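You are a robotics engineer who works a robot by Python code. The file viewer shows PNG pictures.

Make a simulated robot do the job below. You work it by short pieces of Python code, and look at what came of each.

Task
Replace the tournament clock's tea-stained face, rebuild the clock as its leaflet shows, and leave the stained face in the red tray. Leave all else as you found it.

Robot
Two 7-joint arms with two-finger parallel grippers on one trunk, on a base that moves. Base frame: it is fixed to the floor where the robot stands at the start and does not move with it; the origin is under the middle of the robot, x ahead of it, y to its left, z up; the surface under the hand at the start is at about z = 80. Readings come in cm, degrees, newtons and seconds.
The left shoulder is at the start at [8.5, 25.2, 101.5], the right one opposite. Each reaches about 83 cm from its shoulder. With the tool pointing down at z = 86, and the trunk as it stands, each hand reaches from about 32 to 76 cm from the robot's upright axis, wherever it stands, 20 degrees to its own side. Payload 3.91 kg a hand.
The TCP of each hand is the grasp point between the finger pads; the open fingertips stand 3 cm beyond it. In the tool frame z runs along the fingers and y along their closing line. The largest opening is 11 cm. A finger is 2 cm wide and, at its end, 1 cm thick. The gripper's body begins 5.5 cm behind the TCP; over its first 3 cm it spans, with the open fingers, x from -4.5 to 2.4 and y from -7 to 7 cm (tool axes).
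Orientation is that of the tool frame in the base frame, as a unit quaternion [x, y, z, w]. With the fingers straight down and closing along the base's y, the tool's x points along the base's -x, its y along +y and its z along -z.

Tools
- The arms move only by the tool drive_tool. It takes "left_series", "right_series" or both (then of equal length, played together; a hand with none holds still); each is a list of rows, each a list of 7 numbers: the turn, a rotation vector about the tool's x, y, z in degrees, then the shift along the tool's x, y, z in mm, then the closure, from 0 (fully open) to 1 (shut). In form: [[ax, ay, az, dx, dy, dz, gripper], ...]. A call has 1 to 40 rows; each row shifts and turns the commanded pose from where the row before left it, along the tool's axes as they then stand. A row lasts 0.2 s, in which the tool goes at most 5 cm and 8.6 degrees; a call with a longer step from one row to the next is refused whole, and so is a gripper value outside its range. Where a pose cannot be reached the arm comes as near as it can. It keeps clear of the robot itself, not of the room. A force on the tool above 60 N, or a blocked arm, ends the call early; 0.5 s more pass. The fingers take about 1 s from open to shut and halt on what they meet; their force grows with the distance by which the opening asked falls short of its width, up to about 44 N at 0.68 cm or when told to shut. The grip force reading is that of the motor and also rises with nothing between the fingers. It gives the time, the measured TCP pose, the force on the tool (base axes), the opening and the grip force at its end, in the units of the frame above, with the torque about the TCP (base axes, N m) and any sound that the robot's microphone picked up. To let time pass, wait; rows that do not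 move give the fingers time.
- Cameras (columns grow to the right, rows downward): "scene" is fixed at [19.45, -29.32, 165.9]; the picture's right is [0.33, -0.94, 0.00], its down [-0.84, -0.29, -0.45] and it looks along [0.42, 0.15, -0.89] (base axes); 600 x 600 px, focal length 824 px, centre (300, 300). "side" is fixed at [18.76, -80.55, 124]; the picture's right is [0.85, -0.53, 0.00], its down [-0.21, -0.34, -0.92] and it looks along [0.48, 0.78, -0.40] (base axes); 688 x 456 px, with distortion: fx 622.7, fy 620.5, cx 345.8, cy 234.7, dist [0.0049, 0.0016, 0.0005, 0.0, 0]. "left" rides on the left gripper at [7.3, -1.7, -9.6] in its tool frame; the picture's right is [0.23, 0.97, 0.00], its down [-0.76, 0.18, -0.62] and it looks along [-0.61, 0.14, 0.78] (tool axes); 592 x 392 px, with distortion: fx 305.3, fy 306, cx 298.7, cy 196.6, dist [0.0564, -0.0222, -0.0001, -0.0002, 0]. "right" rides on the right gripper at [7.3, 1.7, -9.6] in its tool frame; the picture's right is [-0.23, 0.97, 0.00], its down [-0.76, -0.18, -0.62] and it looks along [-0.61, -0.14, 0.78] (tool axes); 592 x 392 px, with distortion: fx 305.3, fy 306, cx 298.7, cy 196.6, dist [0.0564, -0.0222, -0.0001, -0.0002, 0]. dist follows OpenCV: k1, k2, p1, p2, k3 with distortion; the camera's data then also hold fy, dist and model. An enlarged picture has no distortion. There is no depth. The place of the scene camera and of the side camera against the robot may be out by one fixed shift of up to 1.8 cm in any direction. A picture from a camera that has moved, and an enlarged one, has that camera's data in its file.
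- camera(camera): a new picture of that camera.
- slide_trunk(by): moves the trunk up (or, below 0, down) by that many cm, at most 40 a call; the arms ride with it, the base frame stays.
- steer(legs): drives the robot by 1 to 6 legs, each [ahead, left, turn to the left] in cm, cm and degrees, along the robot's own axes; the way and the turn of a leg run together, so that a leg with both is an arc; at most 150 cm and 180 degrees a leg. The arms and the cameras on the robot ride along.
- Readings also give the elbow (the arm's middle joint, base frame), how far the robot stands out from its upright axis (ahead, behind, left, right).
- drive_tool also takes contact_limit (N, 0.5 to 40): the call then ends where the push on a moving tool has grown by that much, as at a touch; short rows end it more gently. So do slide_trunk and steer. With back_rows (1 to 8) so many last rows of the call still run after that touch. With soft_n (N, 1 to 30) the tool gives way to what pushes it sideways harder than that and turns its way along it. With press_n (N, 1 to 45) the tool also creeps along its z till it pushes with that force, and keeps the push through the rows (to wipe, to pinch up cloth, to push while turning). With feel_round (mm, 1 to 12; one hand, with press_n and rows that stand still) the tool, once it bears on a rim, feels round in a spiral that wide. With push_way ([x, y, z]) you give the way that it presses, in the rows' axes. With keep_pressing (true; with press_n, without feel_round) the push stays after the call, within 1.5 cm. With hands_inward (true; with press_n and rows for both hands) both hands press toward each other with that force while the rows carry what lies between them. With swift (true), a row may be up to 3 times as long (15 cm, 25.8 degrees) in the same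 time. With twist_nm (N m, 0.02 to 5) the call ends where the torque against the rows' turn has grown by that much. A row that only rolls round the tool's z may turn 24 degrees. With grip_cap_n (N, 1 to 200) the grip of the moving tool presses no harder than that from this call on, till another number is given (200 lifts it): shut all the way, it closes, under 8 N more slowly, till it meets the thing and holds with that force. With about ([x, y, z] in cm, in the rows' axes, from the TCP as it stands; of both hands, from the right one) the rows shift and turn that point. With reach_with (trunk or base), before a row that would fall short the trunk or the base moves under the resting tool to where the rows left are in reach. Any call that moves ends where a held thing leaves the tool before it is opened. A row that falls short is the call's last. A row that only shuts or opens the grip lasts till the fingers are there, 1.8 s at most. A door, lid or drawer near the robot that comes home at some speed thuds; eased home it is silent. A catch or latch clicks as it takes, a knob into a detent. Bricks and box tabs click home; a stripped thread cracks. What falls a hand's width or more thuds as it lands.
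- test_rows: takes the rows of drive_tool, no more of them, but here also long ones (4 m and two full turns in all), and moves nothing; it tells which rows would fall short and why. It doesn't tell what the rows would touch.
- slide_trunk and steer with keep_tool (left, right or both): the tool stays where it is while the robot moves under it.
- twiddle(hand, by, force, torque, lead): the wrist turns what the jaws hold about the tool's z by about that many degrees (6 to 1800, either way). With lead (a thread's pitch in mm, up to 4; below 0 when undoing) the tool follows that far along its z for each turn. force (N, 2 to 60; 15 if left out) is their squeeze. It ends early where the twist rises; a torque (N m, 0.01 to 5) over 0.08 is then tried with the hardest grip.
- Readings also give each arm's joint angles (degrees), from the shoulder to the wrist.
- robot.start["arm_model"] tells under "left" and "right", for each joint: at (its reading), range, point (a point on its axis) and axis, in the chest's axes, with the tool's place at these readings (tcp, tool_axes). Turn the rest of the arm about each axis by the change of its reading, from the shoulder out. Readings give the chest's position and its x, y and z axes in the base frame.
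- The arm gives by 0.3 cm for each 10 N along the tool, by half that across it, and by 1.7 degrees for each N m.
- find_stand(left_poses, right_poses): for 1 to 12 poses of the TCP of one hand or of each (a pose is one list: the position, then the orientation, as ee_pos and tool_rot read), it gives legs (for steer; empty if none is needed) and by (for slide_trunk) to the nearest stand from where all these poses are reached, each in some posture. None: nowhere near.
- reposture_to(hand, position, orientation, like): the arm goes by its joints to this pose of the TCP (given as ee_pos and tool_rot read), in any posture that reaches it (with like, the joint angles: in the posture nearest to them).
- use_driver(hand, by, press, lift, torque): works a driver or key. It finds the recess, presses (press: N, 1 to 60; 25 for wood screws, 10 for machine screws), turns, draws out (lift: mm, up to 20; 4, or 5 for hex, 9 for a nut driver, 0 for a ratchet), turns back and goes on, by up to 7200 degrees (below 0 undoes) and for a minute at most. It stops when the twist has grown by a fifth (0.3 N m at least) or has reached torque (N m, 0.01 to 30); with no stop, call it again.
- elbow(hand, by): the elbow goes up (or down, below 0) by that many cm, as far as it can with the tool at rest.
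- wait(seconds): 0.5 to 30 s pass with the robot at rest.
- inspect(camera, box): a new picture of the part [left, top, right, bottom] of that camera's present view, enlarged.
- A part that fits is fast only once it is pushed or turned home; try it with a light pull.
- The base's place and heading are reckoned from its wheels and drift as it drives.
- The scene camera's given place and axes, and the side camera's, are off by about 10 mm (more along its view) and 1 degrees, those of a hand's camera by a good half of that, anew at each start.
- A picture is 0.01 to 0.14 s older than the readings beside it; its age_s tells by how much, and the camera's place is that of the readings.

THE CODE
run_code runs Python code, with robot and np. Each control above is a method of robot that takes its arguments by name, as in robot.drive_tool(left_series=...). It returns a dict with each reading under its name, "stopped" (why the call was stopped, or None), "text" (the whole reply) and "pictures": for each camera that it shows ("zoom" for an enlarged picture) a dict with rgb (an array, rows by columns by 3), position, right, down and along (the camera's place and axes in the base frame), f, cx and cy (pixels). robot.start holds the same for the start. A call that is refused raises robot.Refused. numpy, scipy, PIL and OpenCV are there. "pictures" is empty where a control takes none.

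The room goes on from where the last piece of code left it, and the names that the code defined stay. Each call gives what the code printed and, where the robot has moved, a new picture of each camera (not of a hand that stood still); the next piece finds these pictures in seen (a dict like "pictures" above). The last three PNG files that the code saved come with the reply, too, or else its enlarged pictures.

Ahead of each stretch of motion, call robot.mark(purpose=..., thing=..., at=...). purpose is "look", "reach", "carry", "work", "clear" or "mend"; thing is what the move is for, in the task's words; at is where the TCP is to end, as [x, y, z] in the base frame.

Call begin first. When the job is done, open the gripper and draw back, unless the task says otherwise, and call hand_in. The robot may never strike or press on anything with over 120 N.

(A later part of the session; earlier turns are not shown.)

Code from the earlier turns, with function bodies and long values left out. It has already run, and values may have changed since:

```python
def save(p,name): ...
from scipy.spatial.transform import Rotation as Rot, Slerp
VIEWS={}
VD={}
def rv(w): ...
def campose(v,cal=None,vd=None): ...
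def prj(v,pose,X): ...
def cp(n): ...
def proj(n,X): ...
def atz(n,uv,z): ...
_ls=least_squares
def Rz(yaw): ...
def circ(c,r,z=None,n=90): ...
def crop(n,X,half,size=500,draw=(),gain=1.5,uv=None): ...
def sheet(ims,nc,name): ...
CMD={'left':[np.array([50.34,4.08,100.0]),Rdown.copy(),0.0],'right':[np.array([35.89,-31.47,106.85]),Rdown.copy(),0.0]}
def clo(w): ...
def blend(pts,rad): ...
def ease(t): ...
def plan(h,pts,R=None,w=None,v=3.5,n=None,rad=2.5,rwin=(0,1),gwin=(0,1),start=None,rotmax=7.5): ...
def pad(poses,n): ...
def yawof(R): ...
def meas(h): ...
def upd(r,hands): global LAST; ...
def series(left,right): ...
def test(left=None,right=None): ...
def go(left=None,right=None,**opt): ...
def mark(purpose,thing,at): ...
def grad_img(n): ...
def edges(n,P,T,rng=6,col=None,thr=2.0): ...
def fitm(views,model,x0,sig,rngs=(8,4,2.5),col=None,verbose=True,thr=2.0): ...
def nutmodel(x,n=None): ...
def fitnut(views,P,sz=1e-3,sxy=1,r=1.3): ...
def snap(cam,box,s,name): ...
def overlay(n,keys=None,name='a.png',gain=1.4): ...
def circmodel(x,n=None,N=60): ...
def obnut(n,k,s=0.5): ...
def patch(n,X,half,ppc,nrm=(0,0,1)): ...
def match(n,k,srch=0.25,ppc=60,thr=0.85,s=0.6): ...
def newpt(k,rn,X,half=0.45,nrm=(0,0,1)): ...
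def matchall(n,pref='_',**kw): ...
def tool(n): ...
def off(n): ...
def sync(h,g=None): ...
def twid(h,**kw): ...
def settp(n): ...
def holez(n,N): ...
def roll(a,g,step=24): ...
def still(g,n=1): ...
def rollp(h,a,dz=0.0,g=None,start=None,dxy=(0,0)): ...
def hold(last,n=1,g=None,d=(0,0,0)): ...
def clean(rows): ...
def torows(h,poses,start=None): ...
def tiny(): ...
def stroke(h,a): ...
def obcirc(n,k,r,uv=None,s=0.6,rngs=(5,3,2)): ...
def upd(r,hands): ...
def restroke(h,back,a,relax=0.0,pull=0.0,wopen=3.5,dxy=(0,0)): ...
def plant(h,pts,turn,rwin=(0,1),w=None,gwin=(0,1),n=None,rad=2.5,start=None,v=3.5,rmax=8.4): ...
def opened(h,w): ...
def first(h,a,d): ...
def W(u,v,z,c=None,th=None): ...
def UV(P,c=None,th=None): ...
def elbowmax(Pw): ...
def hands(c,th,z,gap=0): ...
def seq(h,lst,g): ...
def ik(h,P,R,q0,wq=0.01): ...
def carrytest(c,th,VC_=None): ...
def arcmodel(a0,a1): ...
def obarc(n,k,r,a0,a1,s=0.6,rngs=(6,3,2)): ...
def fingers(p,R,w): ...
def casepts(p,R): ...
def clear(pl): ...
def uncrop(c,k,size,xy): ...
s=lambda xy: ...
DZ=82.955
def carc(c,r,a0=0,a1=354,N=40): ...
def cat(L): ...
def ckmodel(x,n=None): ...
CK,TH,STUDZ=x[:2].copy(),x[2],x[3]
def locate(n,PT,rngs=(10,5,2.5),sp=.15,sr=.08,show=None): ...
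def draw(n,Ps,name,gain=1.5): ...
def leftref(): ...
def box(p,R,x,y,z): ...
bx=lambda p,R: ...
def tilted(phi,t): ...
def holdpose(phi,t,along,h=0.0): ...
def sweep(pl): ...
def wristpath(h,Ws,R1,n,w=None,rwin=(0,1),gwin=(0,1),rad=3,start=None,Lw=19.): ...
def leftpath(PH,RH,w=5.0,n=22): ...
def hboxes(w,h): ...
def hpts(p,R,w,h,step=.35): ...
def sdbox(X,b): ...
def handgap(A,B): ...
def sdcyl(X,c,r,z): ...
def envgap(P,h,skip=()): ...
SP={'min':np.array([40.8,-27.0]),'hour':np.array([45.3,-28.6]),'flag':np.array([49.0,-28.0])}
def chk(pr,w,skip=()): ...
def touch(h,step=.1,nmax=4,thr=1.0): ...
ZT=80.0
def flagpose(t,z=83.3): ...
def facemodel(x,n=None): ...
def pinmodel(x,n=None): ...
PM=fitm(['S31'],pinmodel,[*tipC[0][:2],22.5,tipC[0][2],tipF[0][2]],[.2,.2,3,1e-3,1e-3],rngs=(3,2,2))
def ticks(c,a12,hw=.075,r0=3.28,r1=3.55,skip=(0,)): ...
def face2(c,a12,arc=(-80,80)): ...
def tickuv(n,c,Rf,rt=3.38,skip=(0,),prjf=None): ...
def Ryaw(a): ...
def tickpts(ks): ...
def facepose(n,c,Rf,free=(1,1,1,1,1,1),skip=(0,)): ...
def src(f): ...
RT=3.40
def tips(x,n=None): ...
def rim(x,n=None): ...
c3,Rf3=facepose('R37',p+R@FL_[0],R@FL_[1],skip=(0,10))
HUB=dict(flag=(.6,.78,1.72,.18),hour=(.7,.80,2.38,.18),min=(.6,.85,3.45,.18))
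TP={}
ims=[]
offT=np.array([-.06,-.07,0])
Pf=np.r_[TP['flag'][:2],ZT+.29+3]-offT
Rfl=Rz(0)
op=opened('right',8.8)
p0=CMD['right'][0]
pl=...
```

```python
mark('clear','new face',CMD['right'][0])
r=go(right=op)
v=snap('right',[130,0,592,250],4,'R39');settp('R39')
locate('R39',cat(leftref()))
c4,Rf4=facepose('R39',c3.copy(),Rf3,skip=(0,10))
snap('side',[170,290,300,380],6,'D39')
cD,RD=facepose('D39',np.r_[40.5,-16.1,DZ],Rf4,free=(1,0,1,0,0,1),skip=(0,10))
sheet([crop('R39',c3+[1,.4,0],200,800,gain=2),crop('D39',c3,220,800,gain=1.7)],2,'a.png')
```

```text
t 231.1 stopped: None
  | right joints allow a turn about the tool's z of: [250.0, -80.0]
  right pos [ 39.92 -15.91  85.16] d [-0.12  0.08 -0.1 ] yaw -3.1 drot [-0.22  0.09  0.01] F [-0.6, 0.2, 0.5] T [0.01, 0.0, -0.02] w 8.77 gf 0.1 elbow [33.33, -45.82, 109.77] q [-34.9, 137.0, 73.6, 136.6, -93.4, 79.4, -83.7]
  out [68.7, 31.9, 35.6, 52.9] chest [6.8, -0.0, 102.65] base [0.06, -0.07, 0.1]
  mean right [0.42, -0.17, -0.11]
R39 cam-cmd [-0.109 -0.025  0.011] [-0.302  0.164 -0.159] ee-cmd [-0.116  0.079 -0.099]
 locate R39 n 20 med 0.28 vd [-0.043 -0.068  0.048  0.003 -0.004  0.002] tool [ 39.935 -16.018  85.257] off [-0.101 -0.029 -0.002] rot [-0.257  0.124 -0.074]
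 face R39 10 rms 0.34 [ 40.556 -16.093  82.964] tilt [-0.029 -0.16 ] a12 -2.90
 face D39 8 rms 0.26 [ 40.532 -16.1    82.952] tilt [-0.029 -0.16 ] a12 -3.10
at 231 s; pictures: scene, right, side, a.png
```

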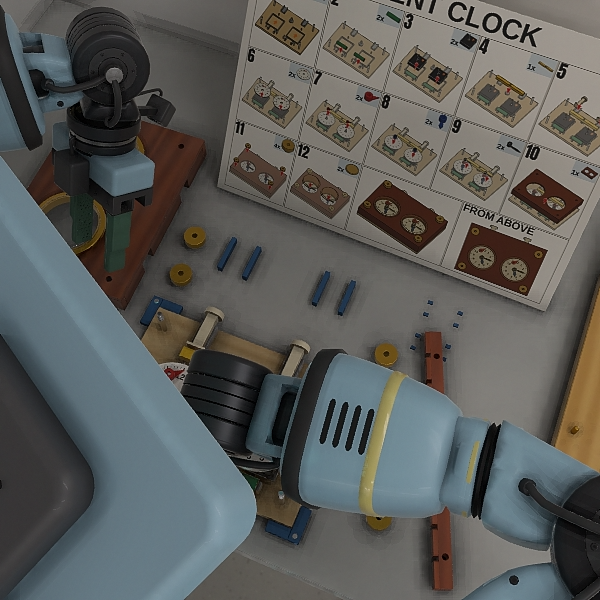

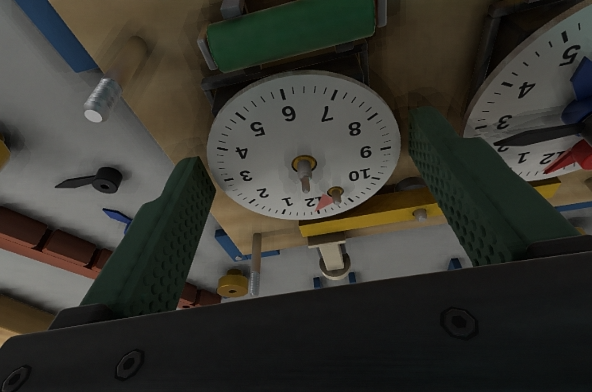

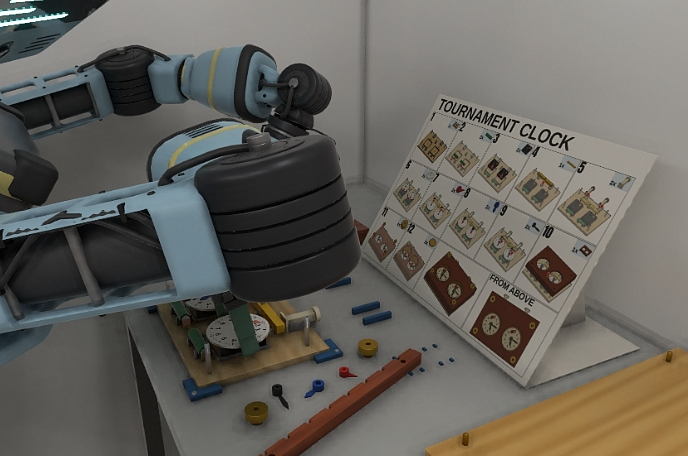

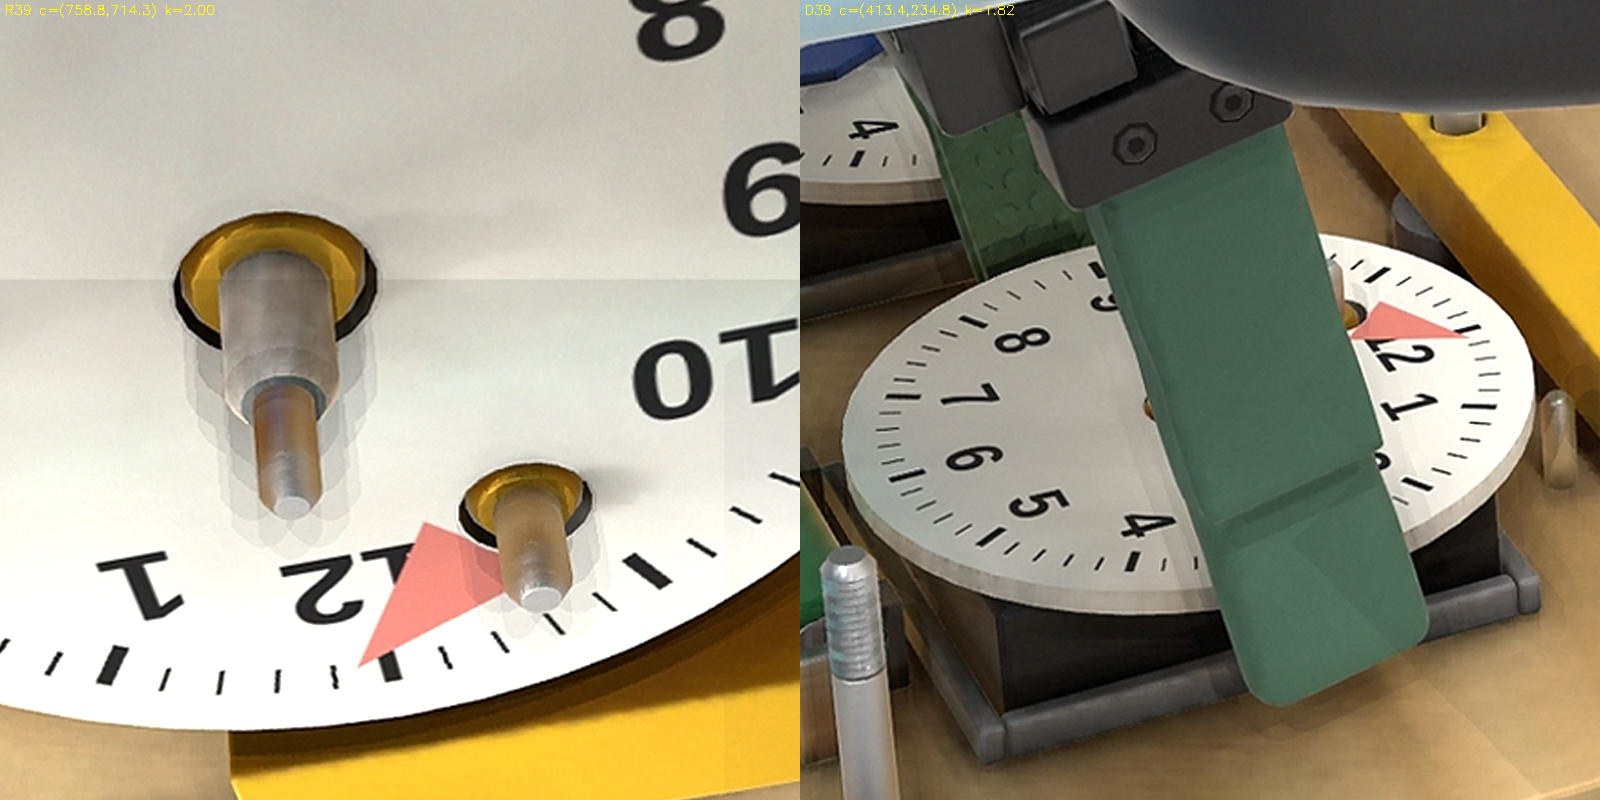

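```python
mark('reach','red flag',Pf)
r=go(right=pl+hold(pl[-1],2))
v=snap('right',[230,90,380,220],6,'R40');settp('R40')
snap('side',[170,290,380,430],6,'D40');snap('scene',[200,380,320,500],6,'S40')
p,R=tool('R40')
x=fitm(['R40'],lambda x,n=None:carc(x[:3],.6,-80,80,20),np.r_[TP['flag'][:2],80.75],[.5,.5,.001],rngs=(20,8,4));print('hub in tool',(x-p)@R)
PM2=fitm(['D40','S40'],tips,PM[:3]+[.06,0,0],[.3,.3,5],rngs=(5,3,2))
sheet([crop('R40',x,300,600,draw=[circ(x,.6,n=24),fingers(p,R,2.4)],gain=2),crop('D40',x,150,600,draw=[fingers(p,R,2.4)],gain=1.7),crop('D40',np.r_[PM[:2]+[1,.4],83.4],110,600,draw=[tips(PM2)[0]],gain=1.5),crop('S40',np.r_[PM[:2]+[1,.4],83.4],130,600,draw=[tips(PM2)[0]],gain=1.5)],2,'a.png')
```

```text
t 234.8 stopped: None
  | right joints allow a turn about the tool's z of: [300.0, -40.0]
  right pos [ 49.16 -27.93  83.27] d [-0.11 -0.06 -0.02] yaw -0.2 drot [ 0.    0.23 -0.23] F [0.4, 0.4, 0.1] T [-0.01, -0.02, -0.03] w 4.28 gf 0.0 elbow [28.98, -51.24, 106.44] q [-39.2, 124.5, 71.4, 111.9, -83.5, 81.8, -125.4]
  out [68.7, 31.9, 35.6, 58.4] chest [6.89, 0.01, 102.78] base [0.06, -0.07, 0.1]
  mean right [-1.25, 0.58, 5.8]
R40 cam-cmd [-0.117 -0.043  0.054] [-0.035  0.134 -0.178] ee-cmd [-0.11  -0.065 -0.02 ]
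 fit ['R40'] [ 49.29  -27.865  80.75 ] n 20 med 0.23
hub in tool [-0.083  0.034  2.53 ]
 fit ['D40', 'S40'] [ 40.499 -16.092  23.211] n 32 med 0.22
at 236 s; pictures: scene, right, side, a.png
```

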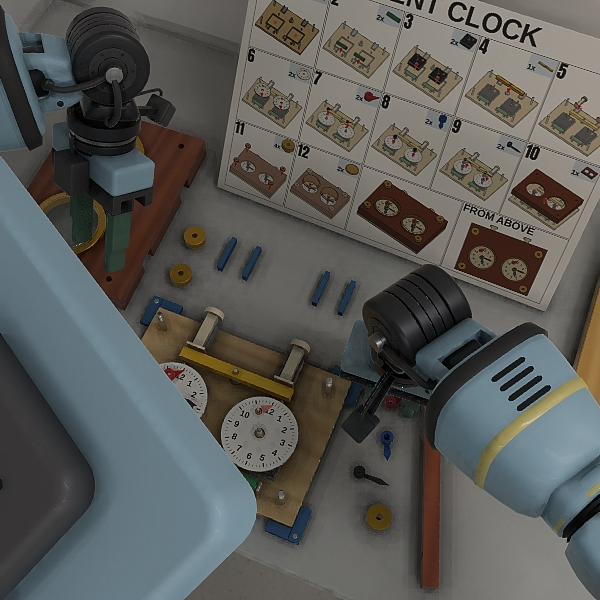

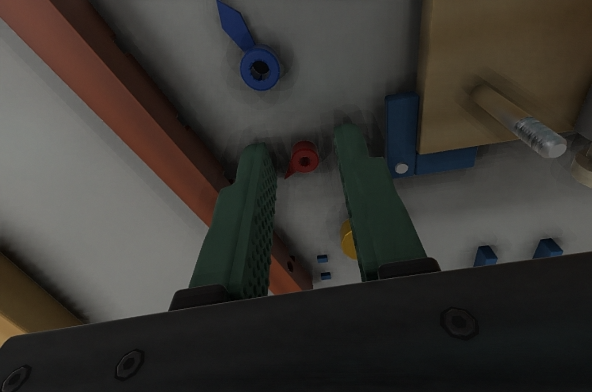

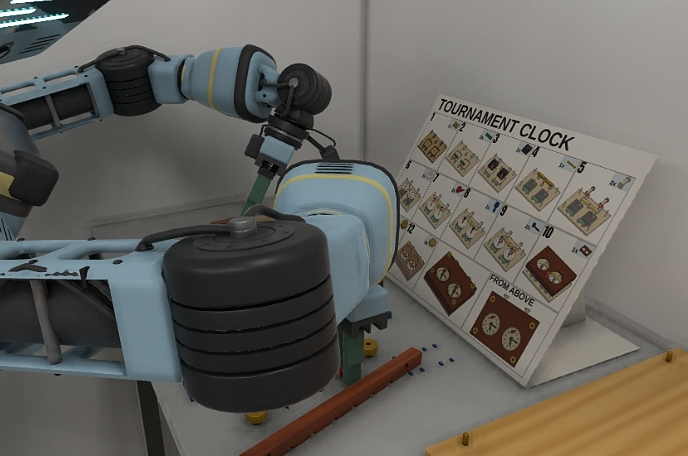

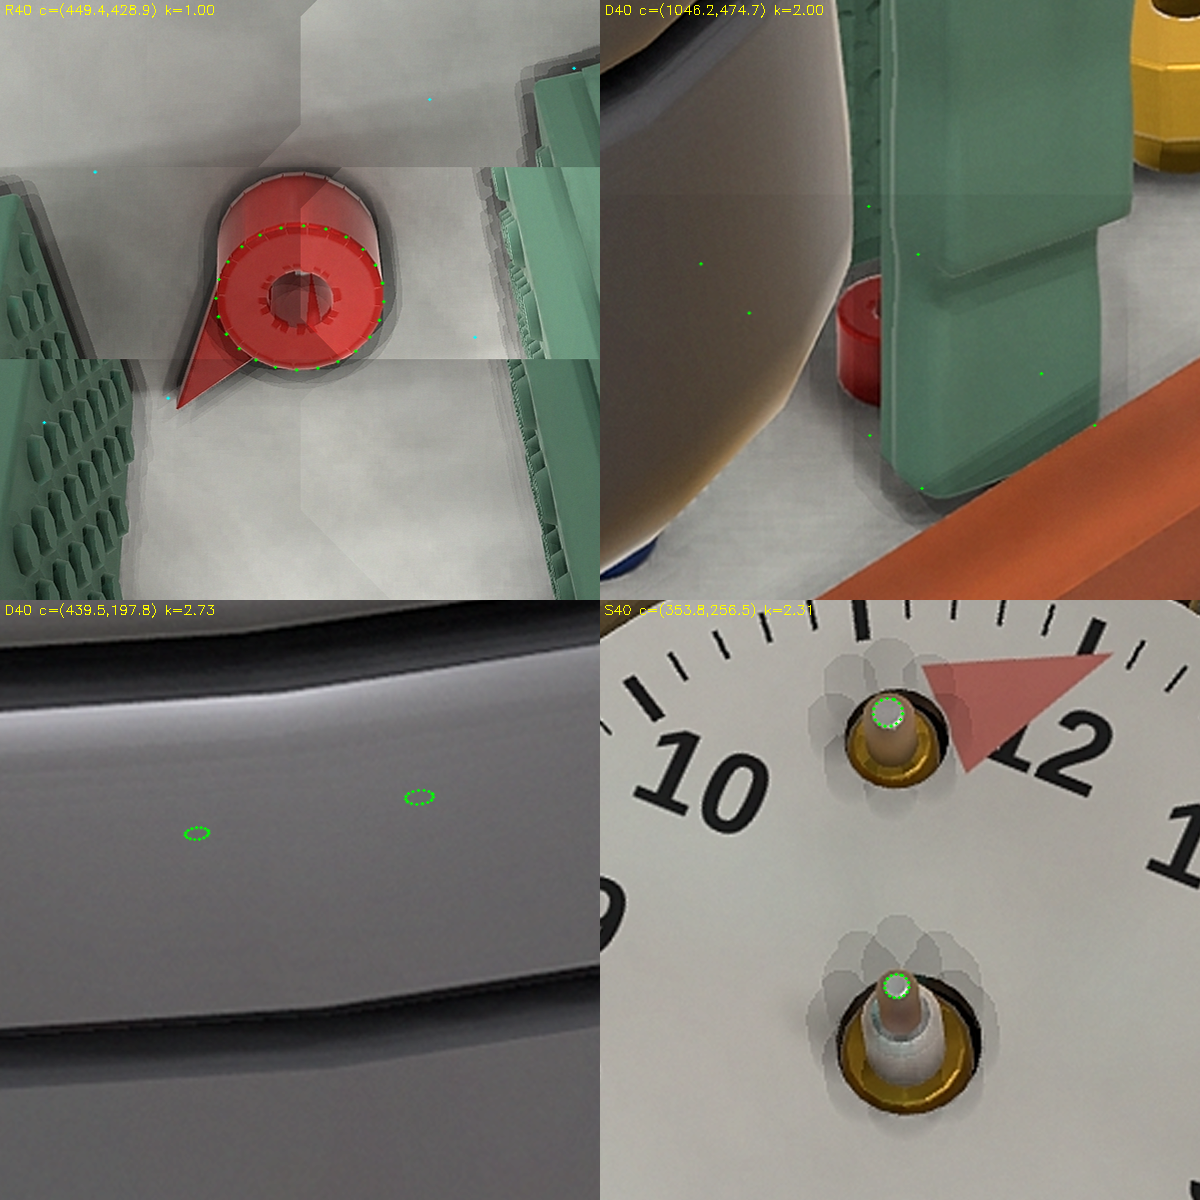

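```python
snap('side',[220,320,460,456],6,'D41');snap('scene',[390,280,490,600],5,'S41')
snap('right',[0,0,400,320],3,'R41');settp('R41')
print(LAST['text'])
save(np.clip(VIEWS['D41']['rgb']*1.5,0,255).astype(np.uint8),'a.png')
sheet([crop('S31',[47,-32.5,80.5],560,1000,gain=1.6),crop('S41',[47,-32.5,80.5],560*VIEWS['S41']['f']/VIEWS['S31']['f'],1000,gain=1.6)],2,'b.png')
save(np.clip(VIEWS['R41']['rgb']*1.8,0,255).astype(np.uint8),'c.png')
```

```text
R41 cam-cmd [-0.117 -0.043  0.054] [-0.035  0.134 -0.178] ee-cmd [-0.11  -0.065 -0.02 ]
time: 234.8
left_ee_pos: [53.25, 6.21, 91.47]
left_tool_rot: [0.936, -0.245, -0.246, 0.052]
left_ft_force: [-1.0, 0.3, 0.4]
left_mean force: [-0.22, -0.09, 0.14]
left_torque: [-0.02, -0.03, -0.02]
left_gripper_width: 5.11
left_grip_force: 0.0
left_joint angles: [137.4, 10.3, -100.4, 63.2, -52.8, 107.1, 25.6]
left_elbow: [41.37, 28.21, 108.25]
right_ee_pos: [49.16, -27.93, 83.27]
right_tool_rot: [0.002, 1.0, 0.0, -0.002]
right_ft_force: [0.4, 0.4, 0.1]
right_mean force: [-1.25, 0.58, 5.8]
right_torque: [-0.01, -0.02, -0.03]
right_gripper_width: 4.28
right_grip_force: 0.0
right_joint angles: [-39.2, 124.5, 71.4, 111.9, -83.5, 81.8, -125.4]
right_elbow: [28.98, -51.24, 106.44]
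right joints allow a turn about the tool's z of: [300.0, -40.0]
trunk travel left (down, up): [-27.7, 23.8]
robot x, y, heading: [0.06, -0.07, 0.1]
stands out: [68.7, 31.9, 35.6, 58.4]
chest position: [6.89, 0.01, 102.78]
chest axes: [[0.8201, 0.0, -0.5723], [0.0, 1.0, -0.0001], [0.5723, 0.0001, 0.8201]]
at 236 s; pictures: a.png, b.png, c.png
```

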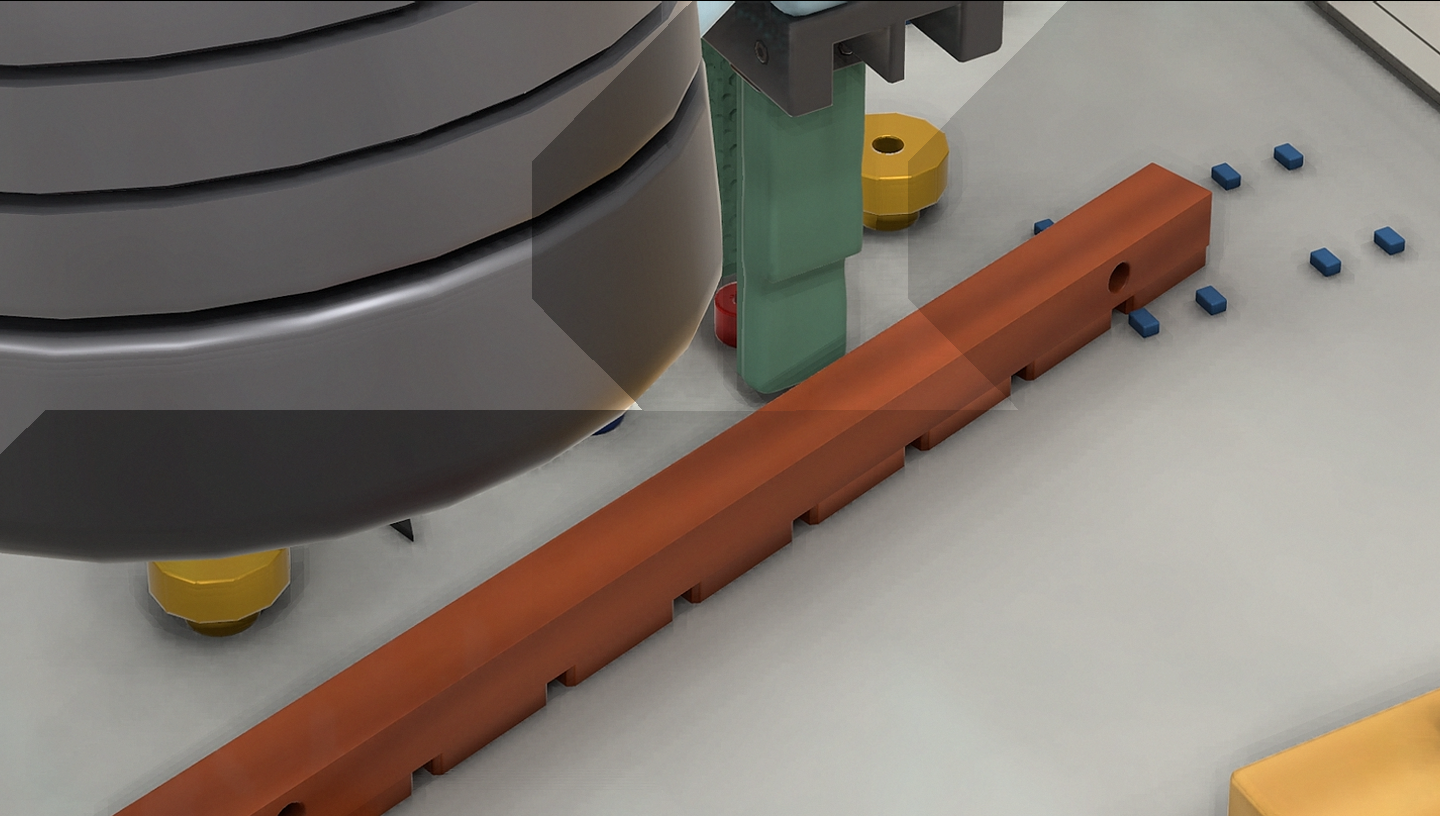

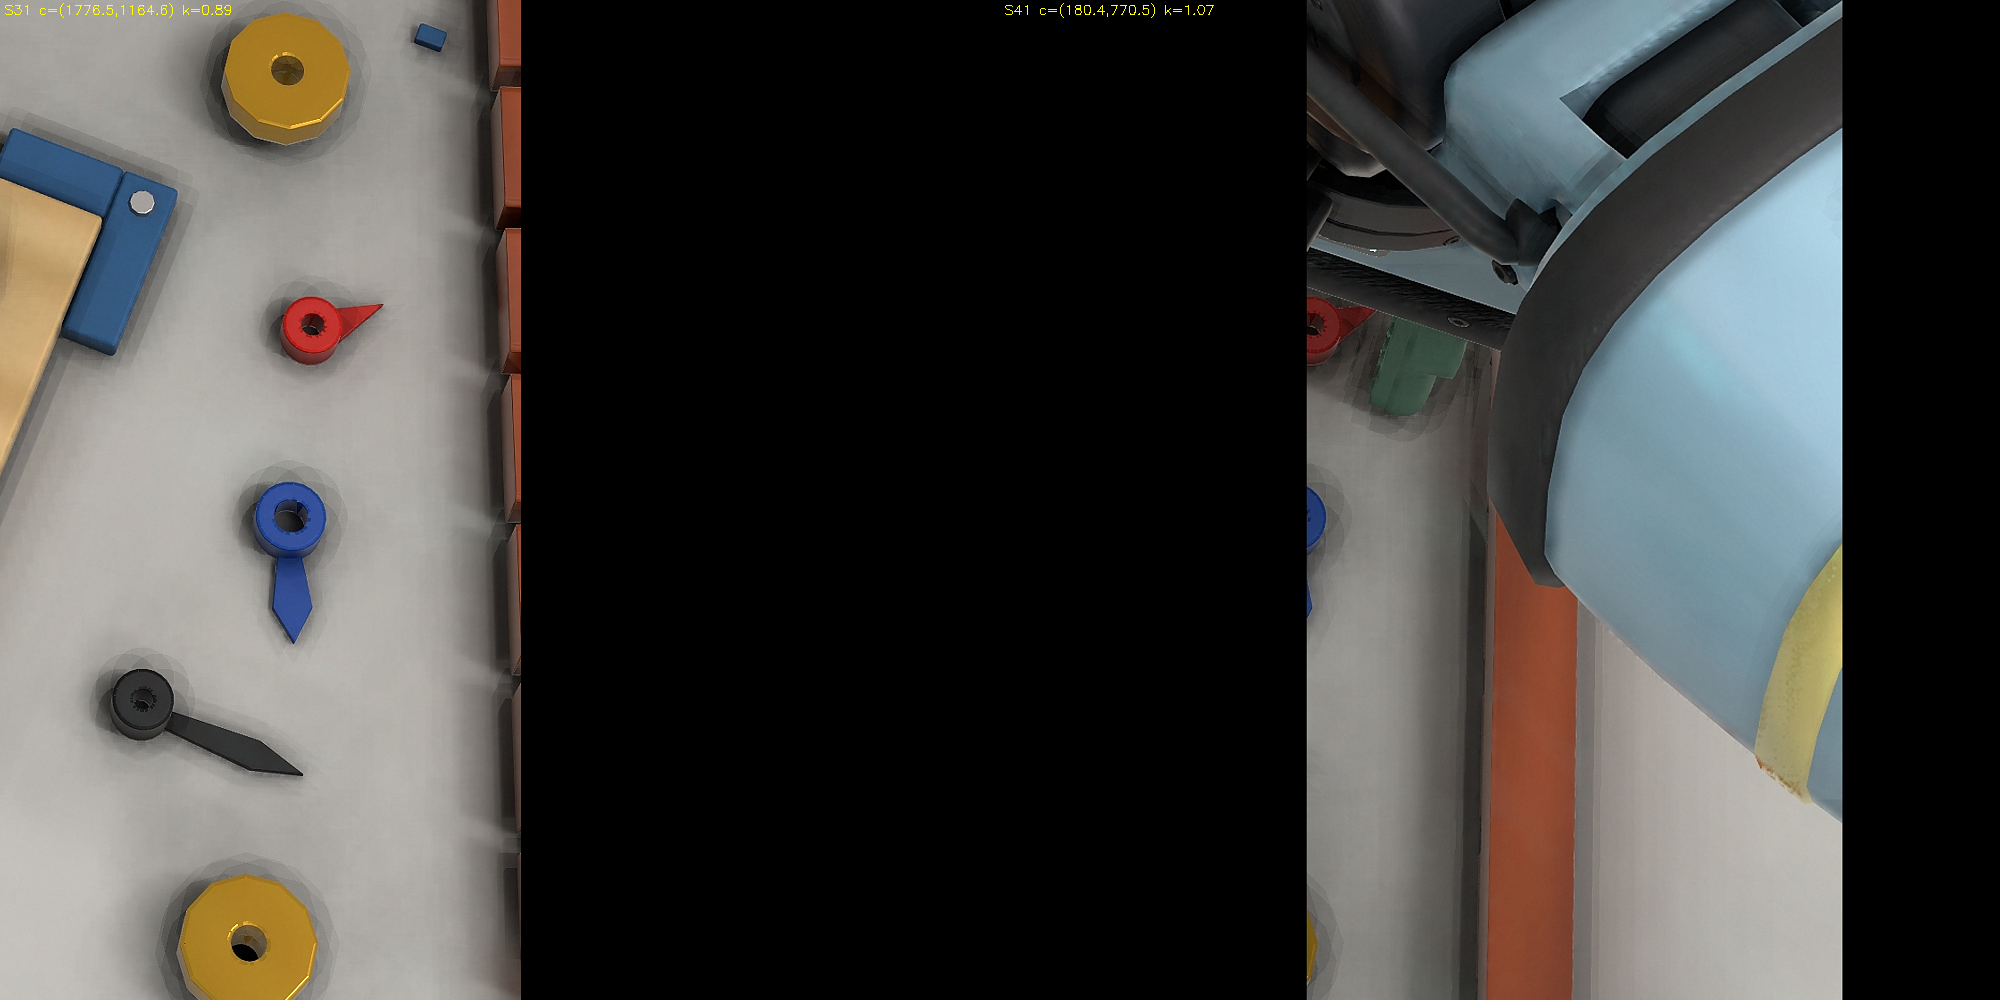

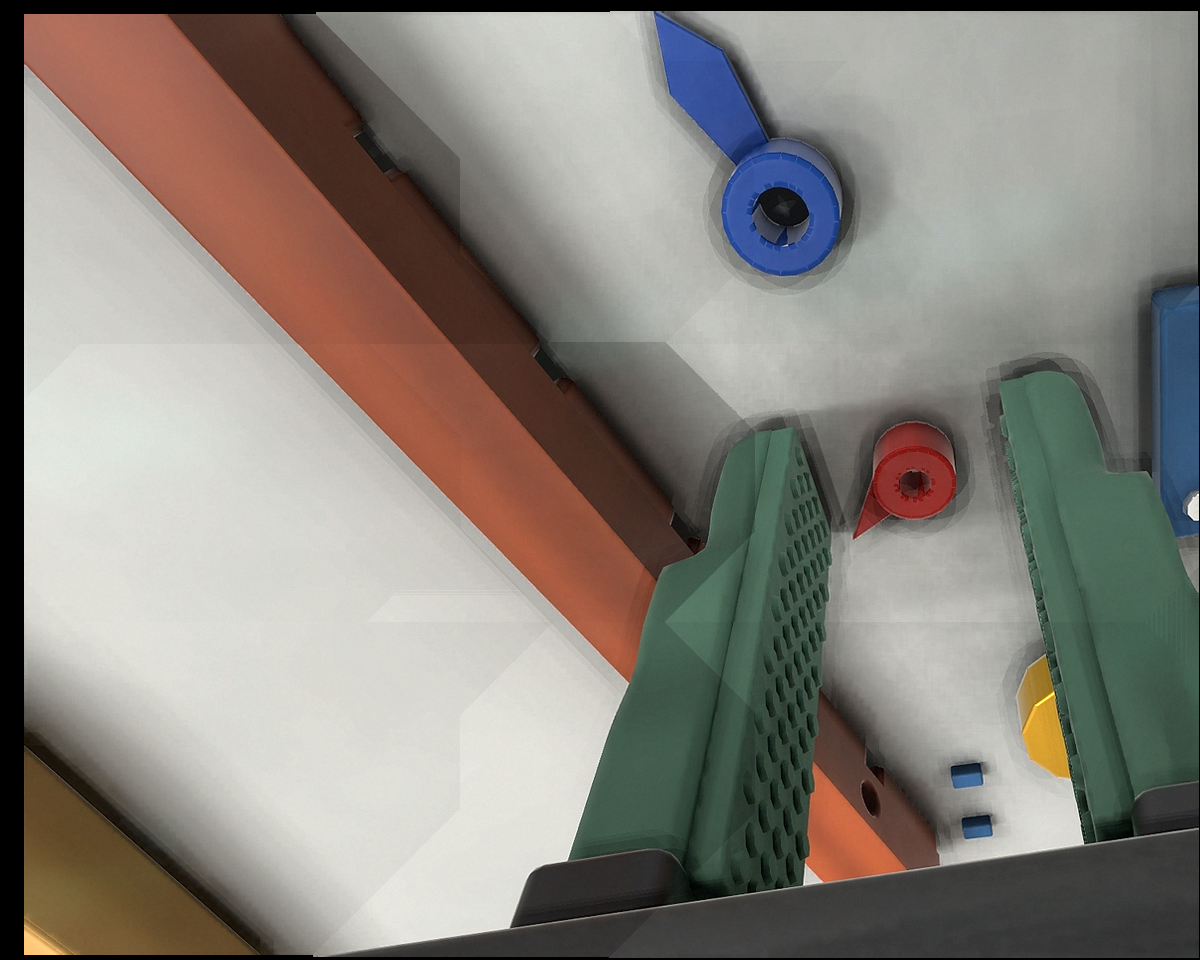

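```python
r=go(right=hold(CMD['right'],1,g=1.0)+hold(CMD['right'],2,g=1.0),grip_cap_n=22)
v=snap('right',[230,90,380,220],6,'R42');settp('R42')
p,R=tool('R42')
def hubm(rr): return lambda x,n=None:cat([carc(x[:3],rr,-60,60,16),carc(x[:3],rr,120,240,16)])
x=fitm(['R42'],hubm(.6),np.r_[x[:2],80.75],[.5,.5,.001],rngs=(10,6,3));print('hub in tool',(x-p)@R)
sheet([crop('R42',x,200,800,draw=[circ(x,.6,n=24),circ(x,.6,z=80,n=24),fingers(p,R,1.2)],gain=2),crop('R28',x,200,800,uv=proj('R28',tool('R28')[0]+tool('R28')[1]@[0,0,2.5]),gain=2)],2,'a.png')
```

```text
t 237.0 stopped: None
  | right joints allow a turn about the tool's z of: [300.0, -40.0]
  right pos [ 49.15 -27.94  83.28] d [-0.12 -0.07 -0.01] yaw -0.2 drot [ 0.    0.23 -0.23] F [0.4, 0.5, -0.4] T [-0.01, -0.01, 0.03] w 1.09 gf 20.8 elbow [28.98, -51.24, 106.44] q [-39.1, 124.5, 71.3, 112.0, -83.5, 81.8, -125.3]
  out [68.7, 31.9, 35.6, 58.4] chest [6.9, -0.0, 102.79] base [0.06, -0.07, 0.1]
  mean right [-0.24, 0.08, 0.03]
R42 cam-cmd [-0.118 -0.047  0.064] [-0.052  0.135 -0.184] ee-cmd [-0.12  -0.075 -0.01 ]
 fit ['R42'] [ 49.274 -27.903  80.75 ] n 31 med 0.20
hub in tool [-0.072  0.001  2.535]
at 237 s; pictures: scene, right, side, a.png
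```

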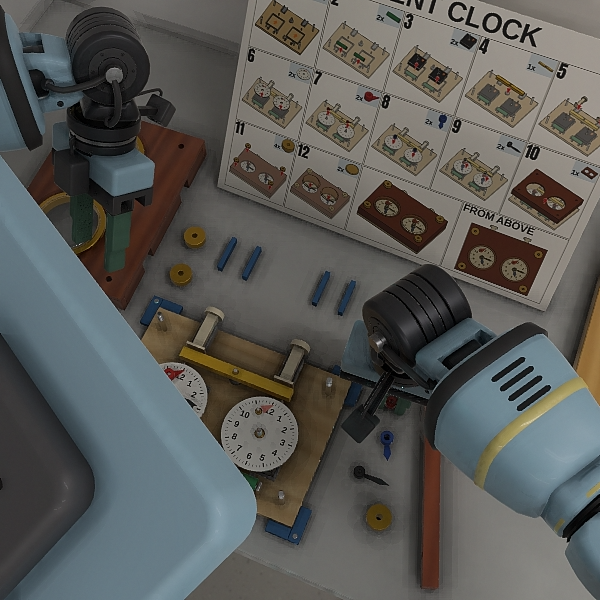

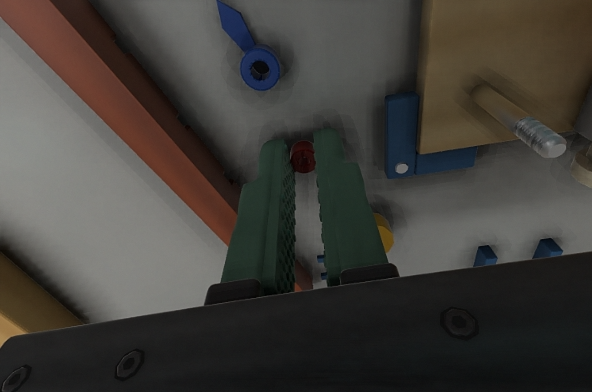

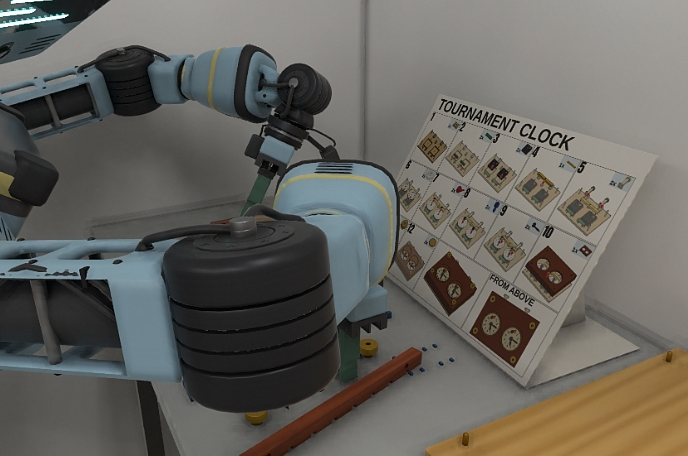

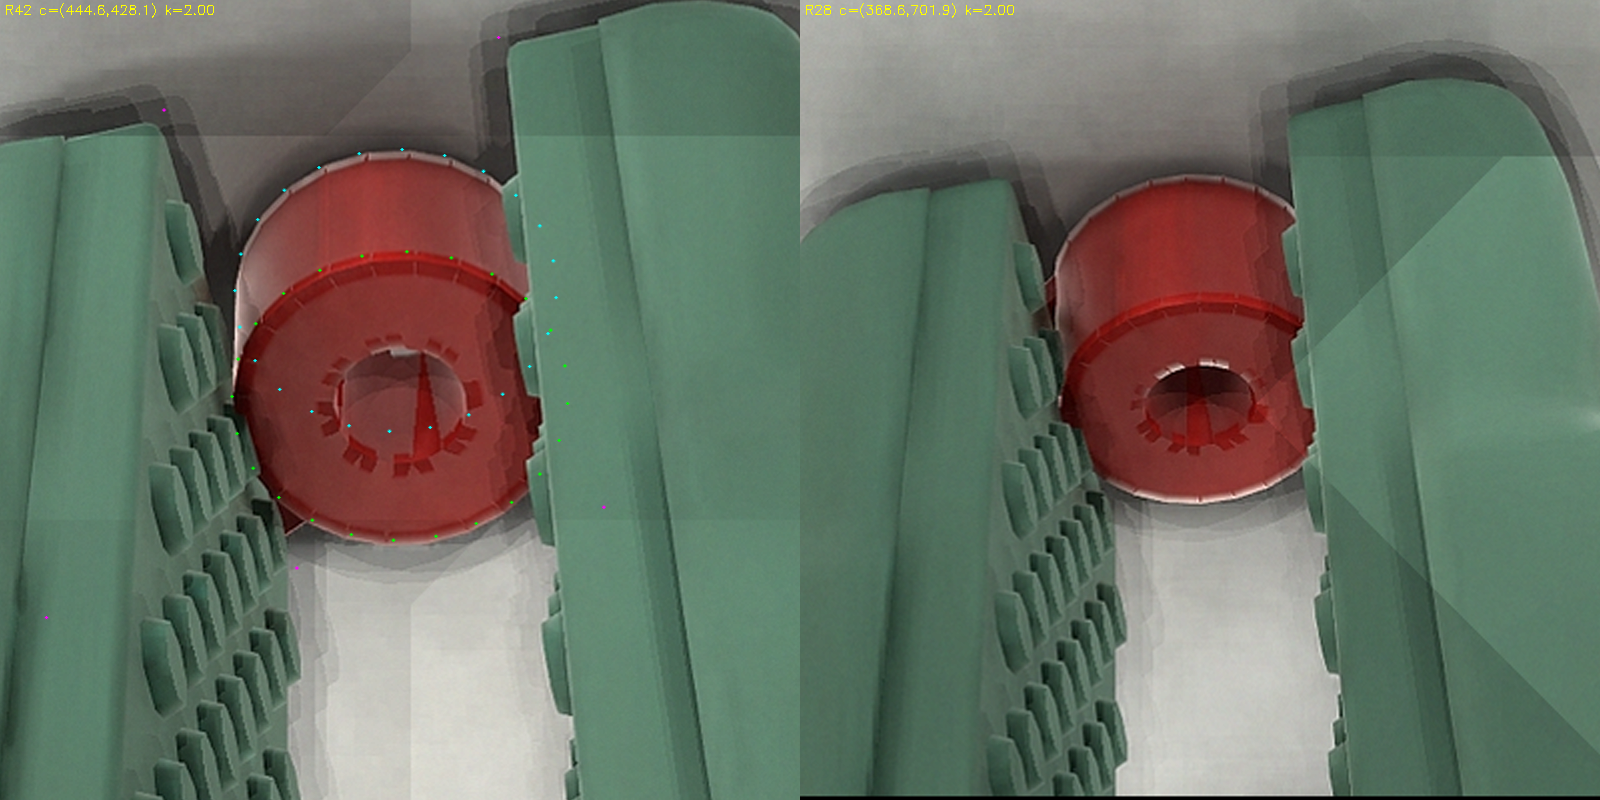

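```python
HL=(x-p)@R   # hub top centre in tool
def pinxy(PMx): a=np.radians(PMx[2]);return np.array(PMx[:2])+2.4*np.array([np.cos(a),np.sin(a)])
fp=pinxy(PM2);print(fp)
Rf_=Rz(0.3)
offg=np.array([-.11,-.05,0.0])
seat=np.r_[fp,83.02+.75]-Rf_@HL-offg;hov=seat+[0,0,1.0]
p0=CMD['right'][0]
pl=plan('right',[np.r_[p0[:2],89.4],np.r_[hov[:2],89.4],hov],R=Rf_,rad=[3,1.8],n=13)
for q in pl: print(np.round(q[0],2),envgap((q[0],q[1],clo(1.2)),'right',skip=('face','flagR','fbl','table')))
t=robot.test_rows(**series(None,pl));print(t['text'])
assert 'every row' in t['text']
mark('carry','red flag',seat)
r=go(right=pl+hold(pl[-1],2))
v=snap('right',[200,50,420,240],5,'R43');settp('R43')
snap('side',[170,290,300,380],6,'D43')
p,R=tool('R43')
cF,RF=facepose('S40',np.r_[40.53,-16.1,DZ],rv([0,0,-3]),free=(1,1,0,0,0,1),skip=(0,10))
c5,R5=facepose('R43',cF.copy(),RF,skip=(0,10))
xh=fitm(['R43'],hubm(.6),p+R@HL,[.5,.5,.001],rngs=(10,6,3));print('hub in tool',(xh-p)@R,HL)
draw('R43',[circ(xh,.6,n=24),tips(PM2)[0],circ(cF,4)],'a.png',gain=2)
draw('D43',[circ(xh,.6,z=xh[2]-.75,n=24),tips(PM2)[0],fingers(p,R,1.1)],'b.png')
```

```text
[ 42.705 -15.146]
[ 49.27 -27.87  83.64] ('pFR', np.float64(2.45))
[ 49.27 -27.87  84.61] ('pFR', np.float64(2.45))
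[ 49.27 -27.87  86.09] ('pFR', np.float64(2.75))
[ 49.14 -27.62  87.93] ('pFR', np.float64(4.01))
[ 48.42 -26.2   89.27] ('stud2', np.float64(3.27))
[ 47.36 -24.13  89.4 ] ('stud2', np.float64(1.62))
[ 46.27 -22.    89.4 ] ('stud2', np.float64(1.28))
[ 45.21 -19.93  89.4 ] ('stud2', np.float64(1.79))
[ 44.23 -18.    89.4 ] ('hubR', np.float64(2.68))
[ 43.37 -16.33  89.37] ('hubR', np.float64(2.08))
[ 42.83 -15.28  88.6 ] ('hubR', np.float64(1.12))
[ 42.74 -15.1   87.65] ('hubR', np.float64(0.6))
[ 42.74 -15.1   87.3 ] ('hubR', np.float64(0.6))
every row is in reach
t 240.1 stopped: None
  | right joints allow a turn about the tool's z of: [270.0, -70.0]
  right pos [ 42.68 -15.1   87.25] d [-0.06 -0.   -0.05] yaw 0.5 drot [-0.11  0.11  0.16] F [-0.1, 0.9, 0.1] T [0.03, -0.02, 0.02] w 1.09 gf 20.8 elbow [34.21, -44.75, 110.52] q [-34.7, 139.5, 76.1, 122.8, -77.2, 81.5, -100.9]
  out [68.7, 31.9, 35.6, 51.6] chest [6.99, 0.07, 102.63] base [0.06, -0.07, 0.1]
  mean right [-0.19, 0.11, -0.3]
R43 cam-cmd [-0.089 -0.18  -0.094] [-0.101  0.02  -0.065] ee-cmd [-0.063 -0.003 -0.055]
 face S40 10 rms 0.30 [ 40.538 -16.1    82.955] tilt [-0. -0.] a12 -3.06
 face R43 3 rms 0.00 [ 40.618 -15.965  82.915] tilt [0.189 0.672] a12 -3.32
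 fit ['R43'] [ 42.806 -15.118  84.743] n 30 med 0.73
hub in tool [-0.098 -0.015  2.535] [-0.072  0.001  2.535]
at 240 s; pictures: scene, right, side, a.png, b.png
```

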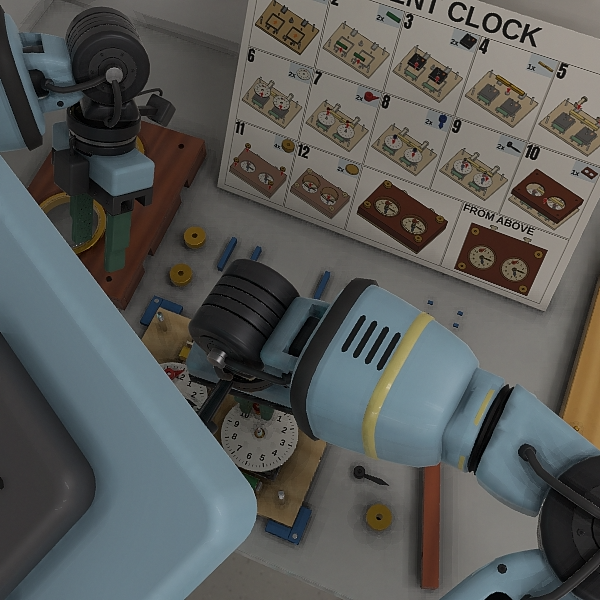

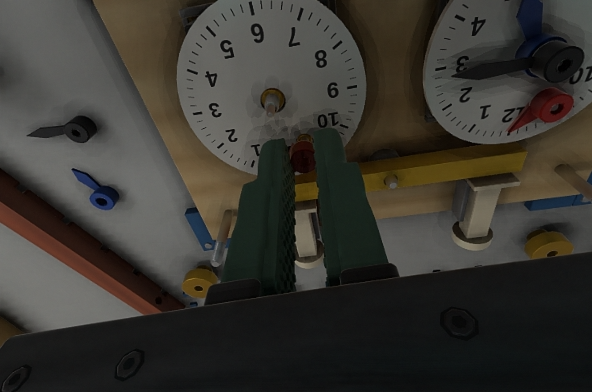

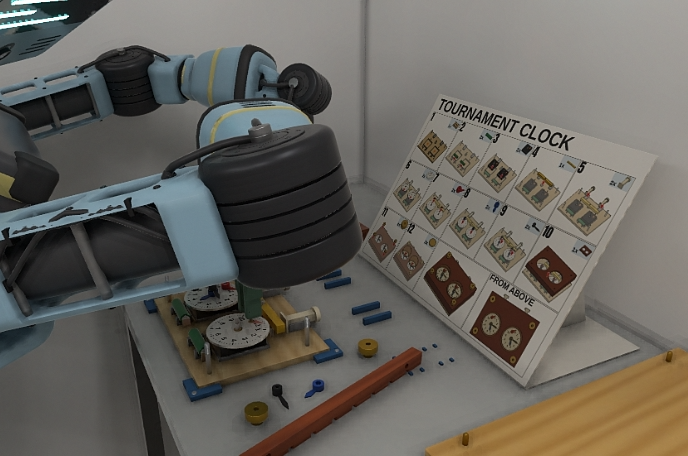

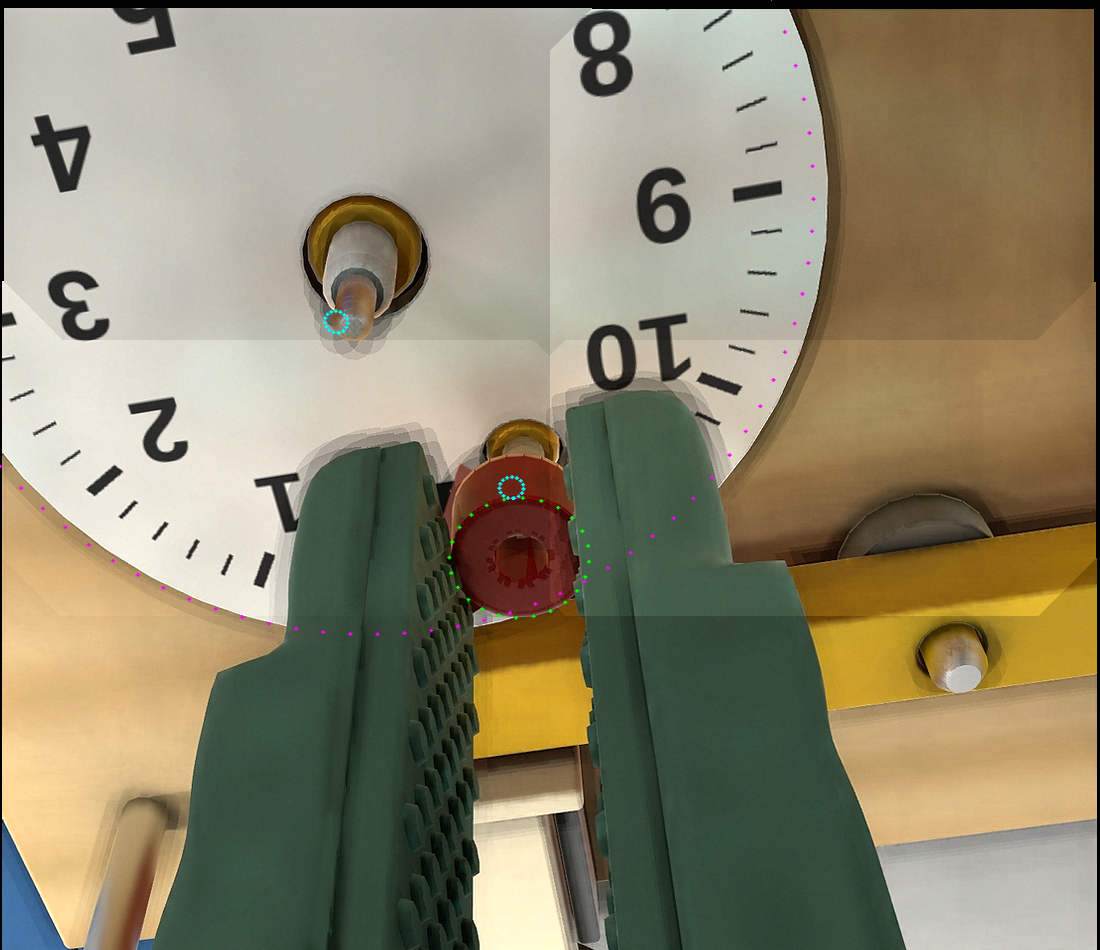

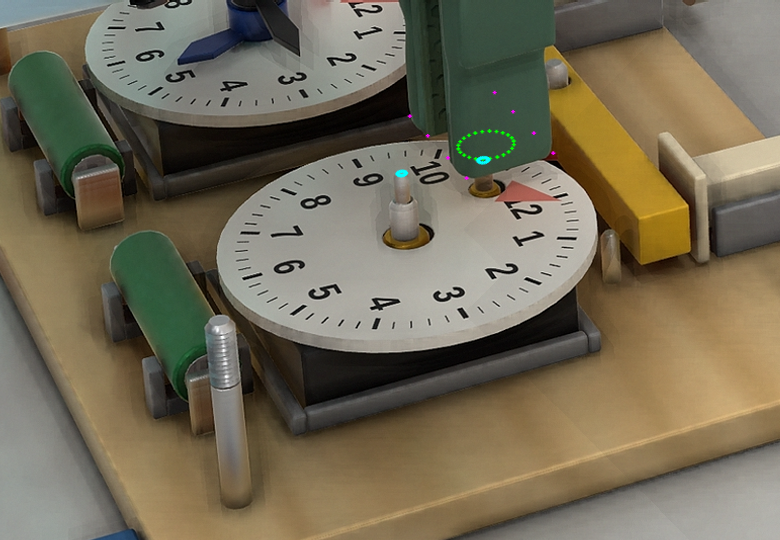

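```python
def locface(n,skip=(0,10),sr=.12):
    VD[n]=np.zeros(6);v=VIEWS[n]
    # coarse by the centre hole and rim
    locate(n,cat([carc(cF,4.0,100,260,30),carc(cF,4.0,60,100,8),carc(cF,4.0,260,300,8)]),rngs=(25,10,4),sp=.3,sr=.01)
    for it in range(3):
        ks,uv=tickuv(n,cF,RF,RT,skip);B=cF+tickpts(ks)@RF.T
        f=lambda d:np.r_[(prj(v,campose(v,None,d),B)-uv).ravel()/.5,d/np.array([.3]*3+[sr]*3)]
        s_=_ls(f,VD[n],loss='soft_l1',f_scale=1.5);VD[n]=s_.x
    p,R=tool(n);print(' locface',n,ks,'rms %.2f'%(np.sqrt(np.mean(s_.fun[:-6]**2))*.5),'tool',p,'off',off(n),'rot',np.degrees(Rot.from_matrix(R@v['cmd'][1].T).as_rotvec()))
    return p,R
def hubfit(n,rr,rb,HLx):
    p,R=tool(n)
    def m(x,n_=None):
        P,T=cat([carc([0,0,0],rr,-55,55,16),carc([0,0,0],rr,125,235,16),carc([0,0,0],rb,N=16)])
        return p+(np.r_[x[:2],HLx[2]]+P)@R.T,T@R.T
    x=fitm([n],m,HLx[:2],[.3,.3],rngs=(4,2.5));return np.r_[x,HLx[2]]
snap('right',[160,0,390,200],5,'R44');settp('R44')
p,R=locface('R44')
HL2=hubfit('R44',.6,.23,HL);hc=p+R@(HL2+[0,0,.75]);print('hub bottom',hc,'pin',fp)
x=fitm(['R44'],lambda x,n=None:carc(np.r_[x,PM[3]],.09,N=16),PM2[:2],[.3,.3],rngs=(5,3));print(PM2)
PMd=fitm(['D43','S40'],lambda x,n=None:carc(np.r_[x,PM[3]],.09,N=16),PM2[:2],[.3,.3],rngs=(3,2))
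sheet([crop('R44',hc+[-.7,-.3,0],220,900,draw=[circ(p+R@HL2,.6,n=24),circ(hc,.6,n=24),tips(PM2)[0],circ(fp,.19,z=82.96,n=12)],gain=2.2)],1,'a.png')
```

```text
R44 cam-cmd [-0.089 -0.18  -0.094] [-0.101  0.02  -0.065] ee-cmd [-0.063 -0.003 -0.055]
 locate R44 n 37 med 0.26 vd [-0.074 -0.119  0.027  0.     0.     0.   ] tool [ 42.637 -15.218  87.304] off [-0.105 -0.121 -0.   ] rot [-0.108  0.067  0.047]
 locface R44 [1, 2, 3, 4, 5, 7, 8, 9] rms 0.50 tool [ 42.638 -15.212  87.29 ] off [-0.105 -0.115 -0.015] rot [-0.2   -0.013  0.011]
 fit ['R44'] [-0.083 -0.006] n 44 med 0.96
hub bottom [ 42.722 -15.23   84.005] pin [ 42.705 -15.146]
 fit ['R44'] [ 40.507 -16.104] n 16 med 0.26
[ 40.499 -16.092  23.211]
 fit ['D43', 'S40'] [ 40.498 -16.092] n 29 med 0.24
at 240 s; pictures: a.png
```

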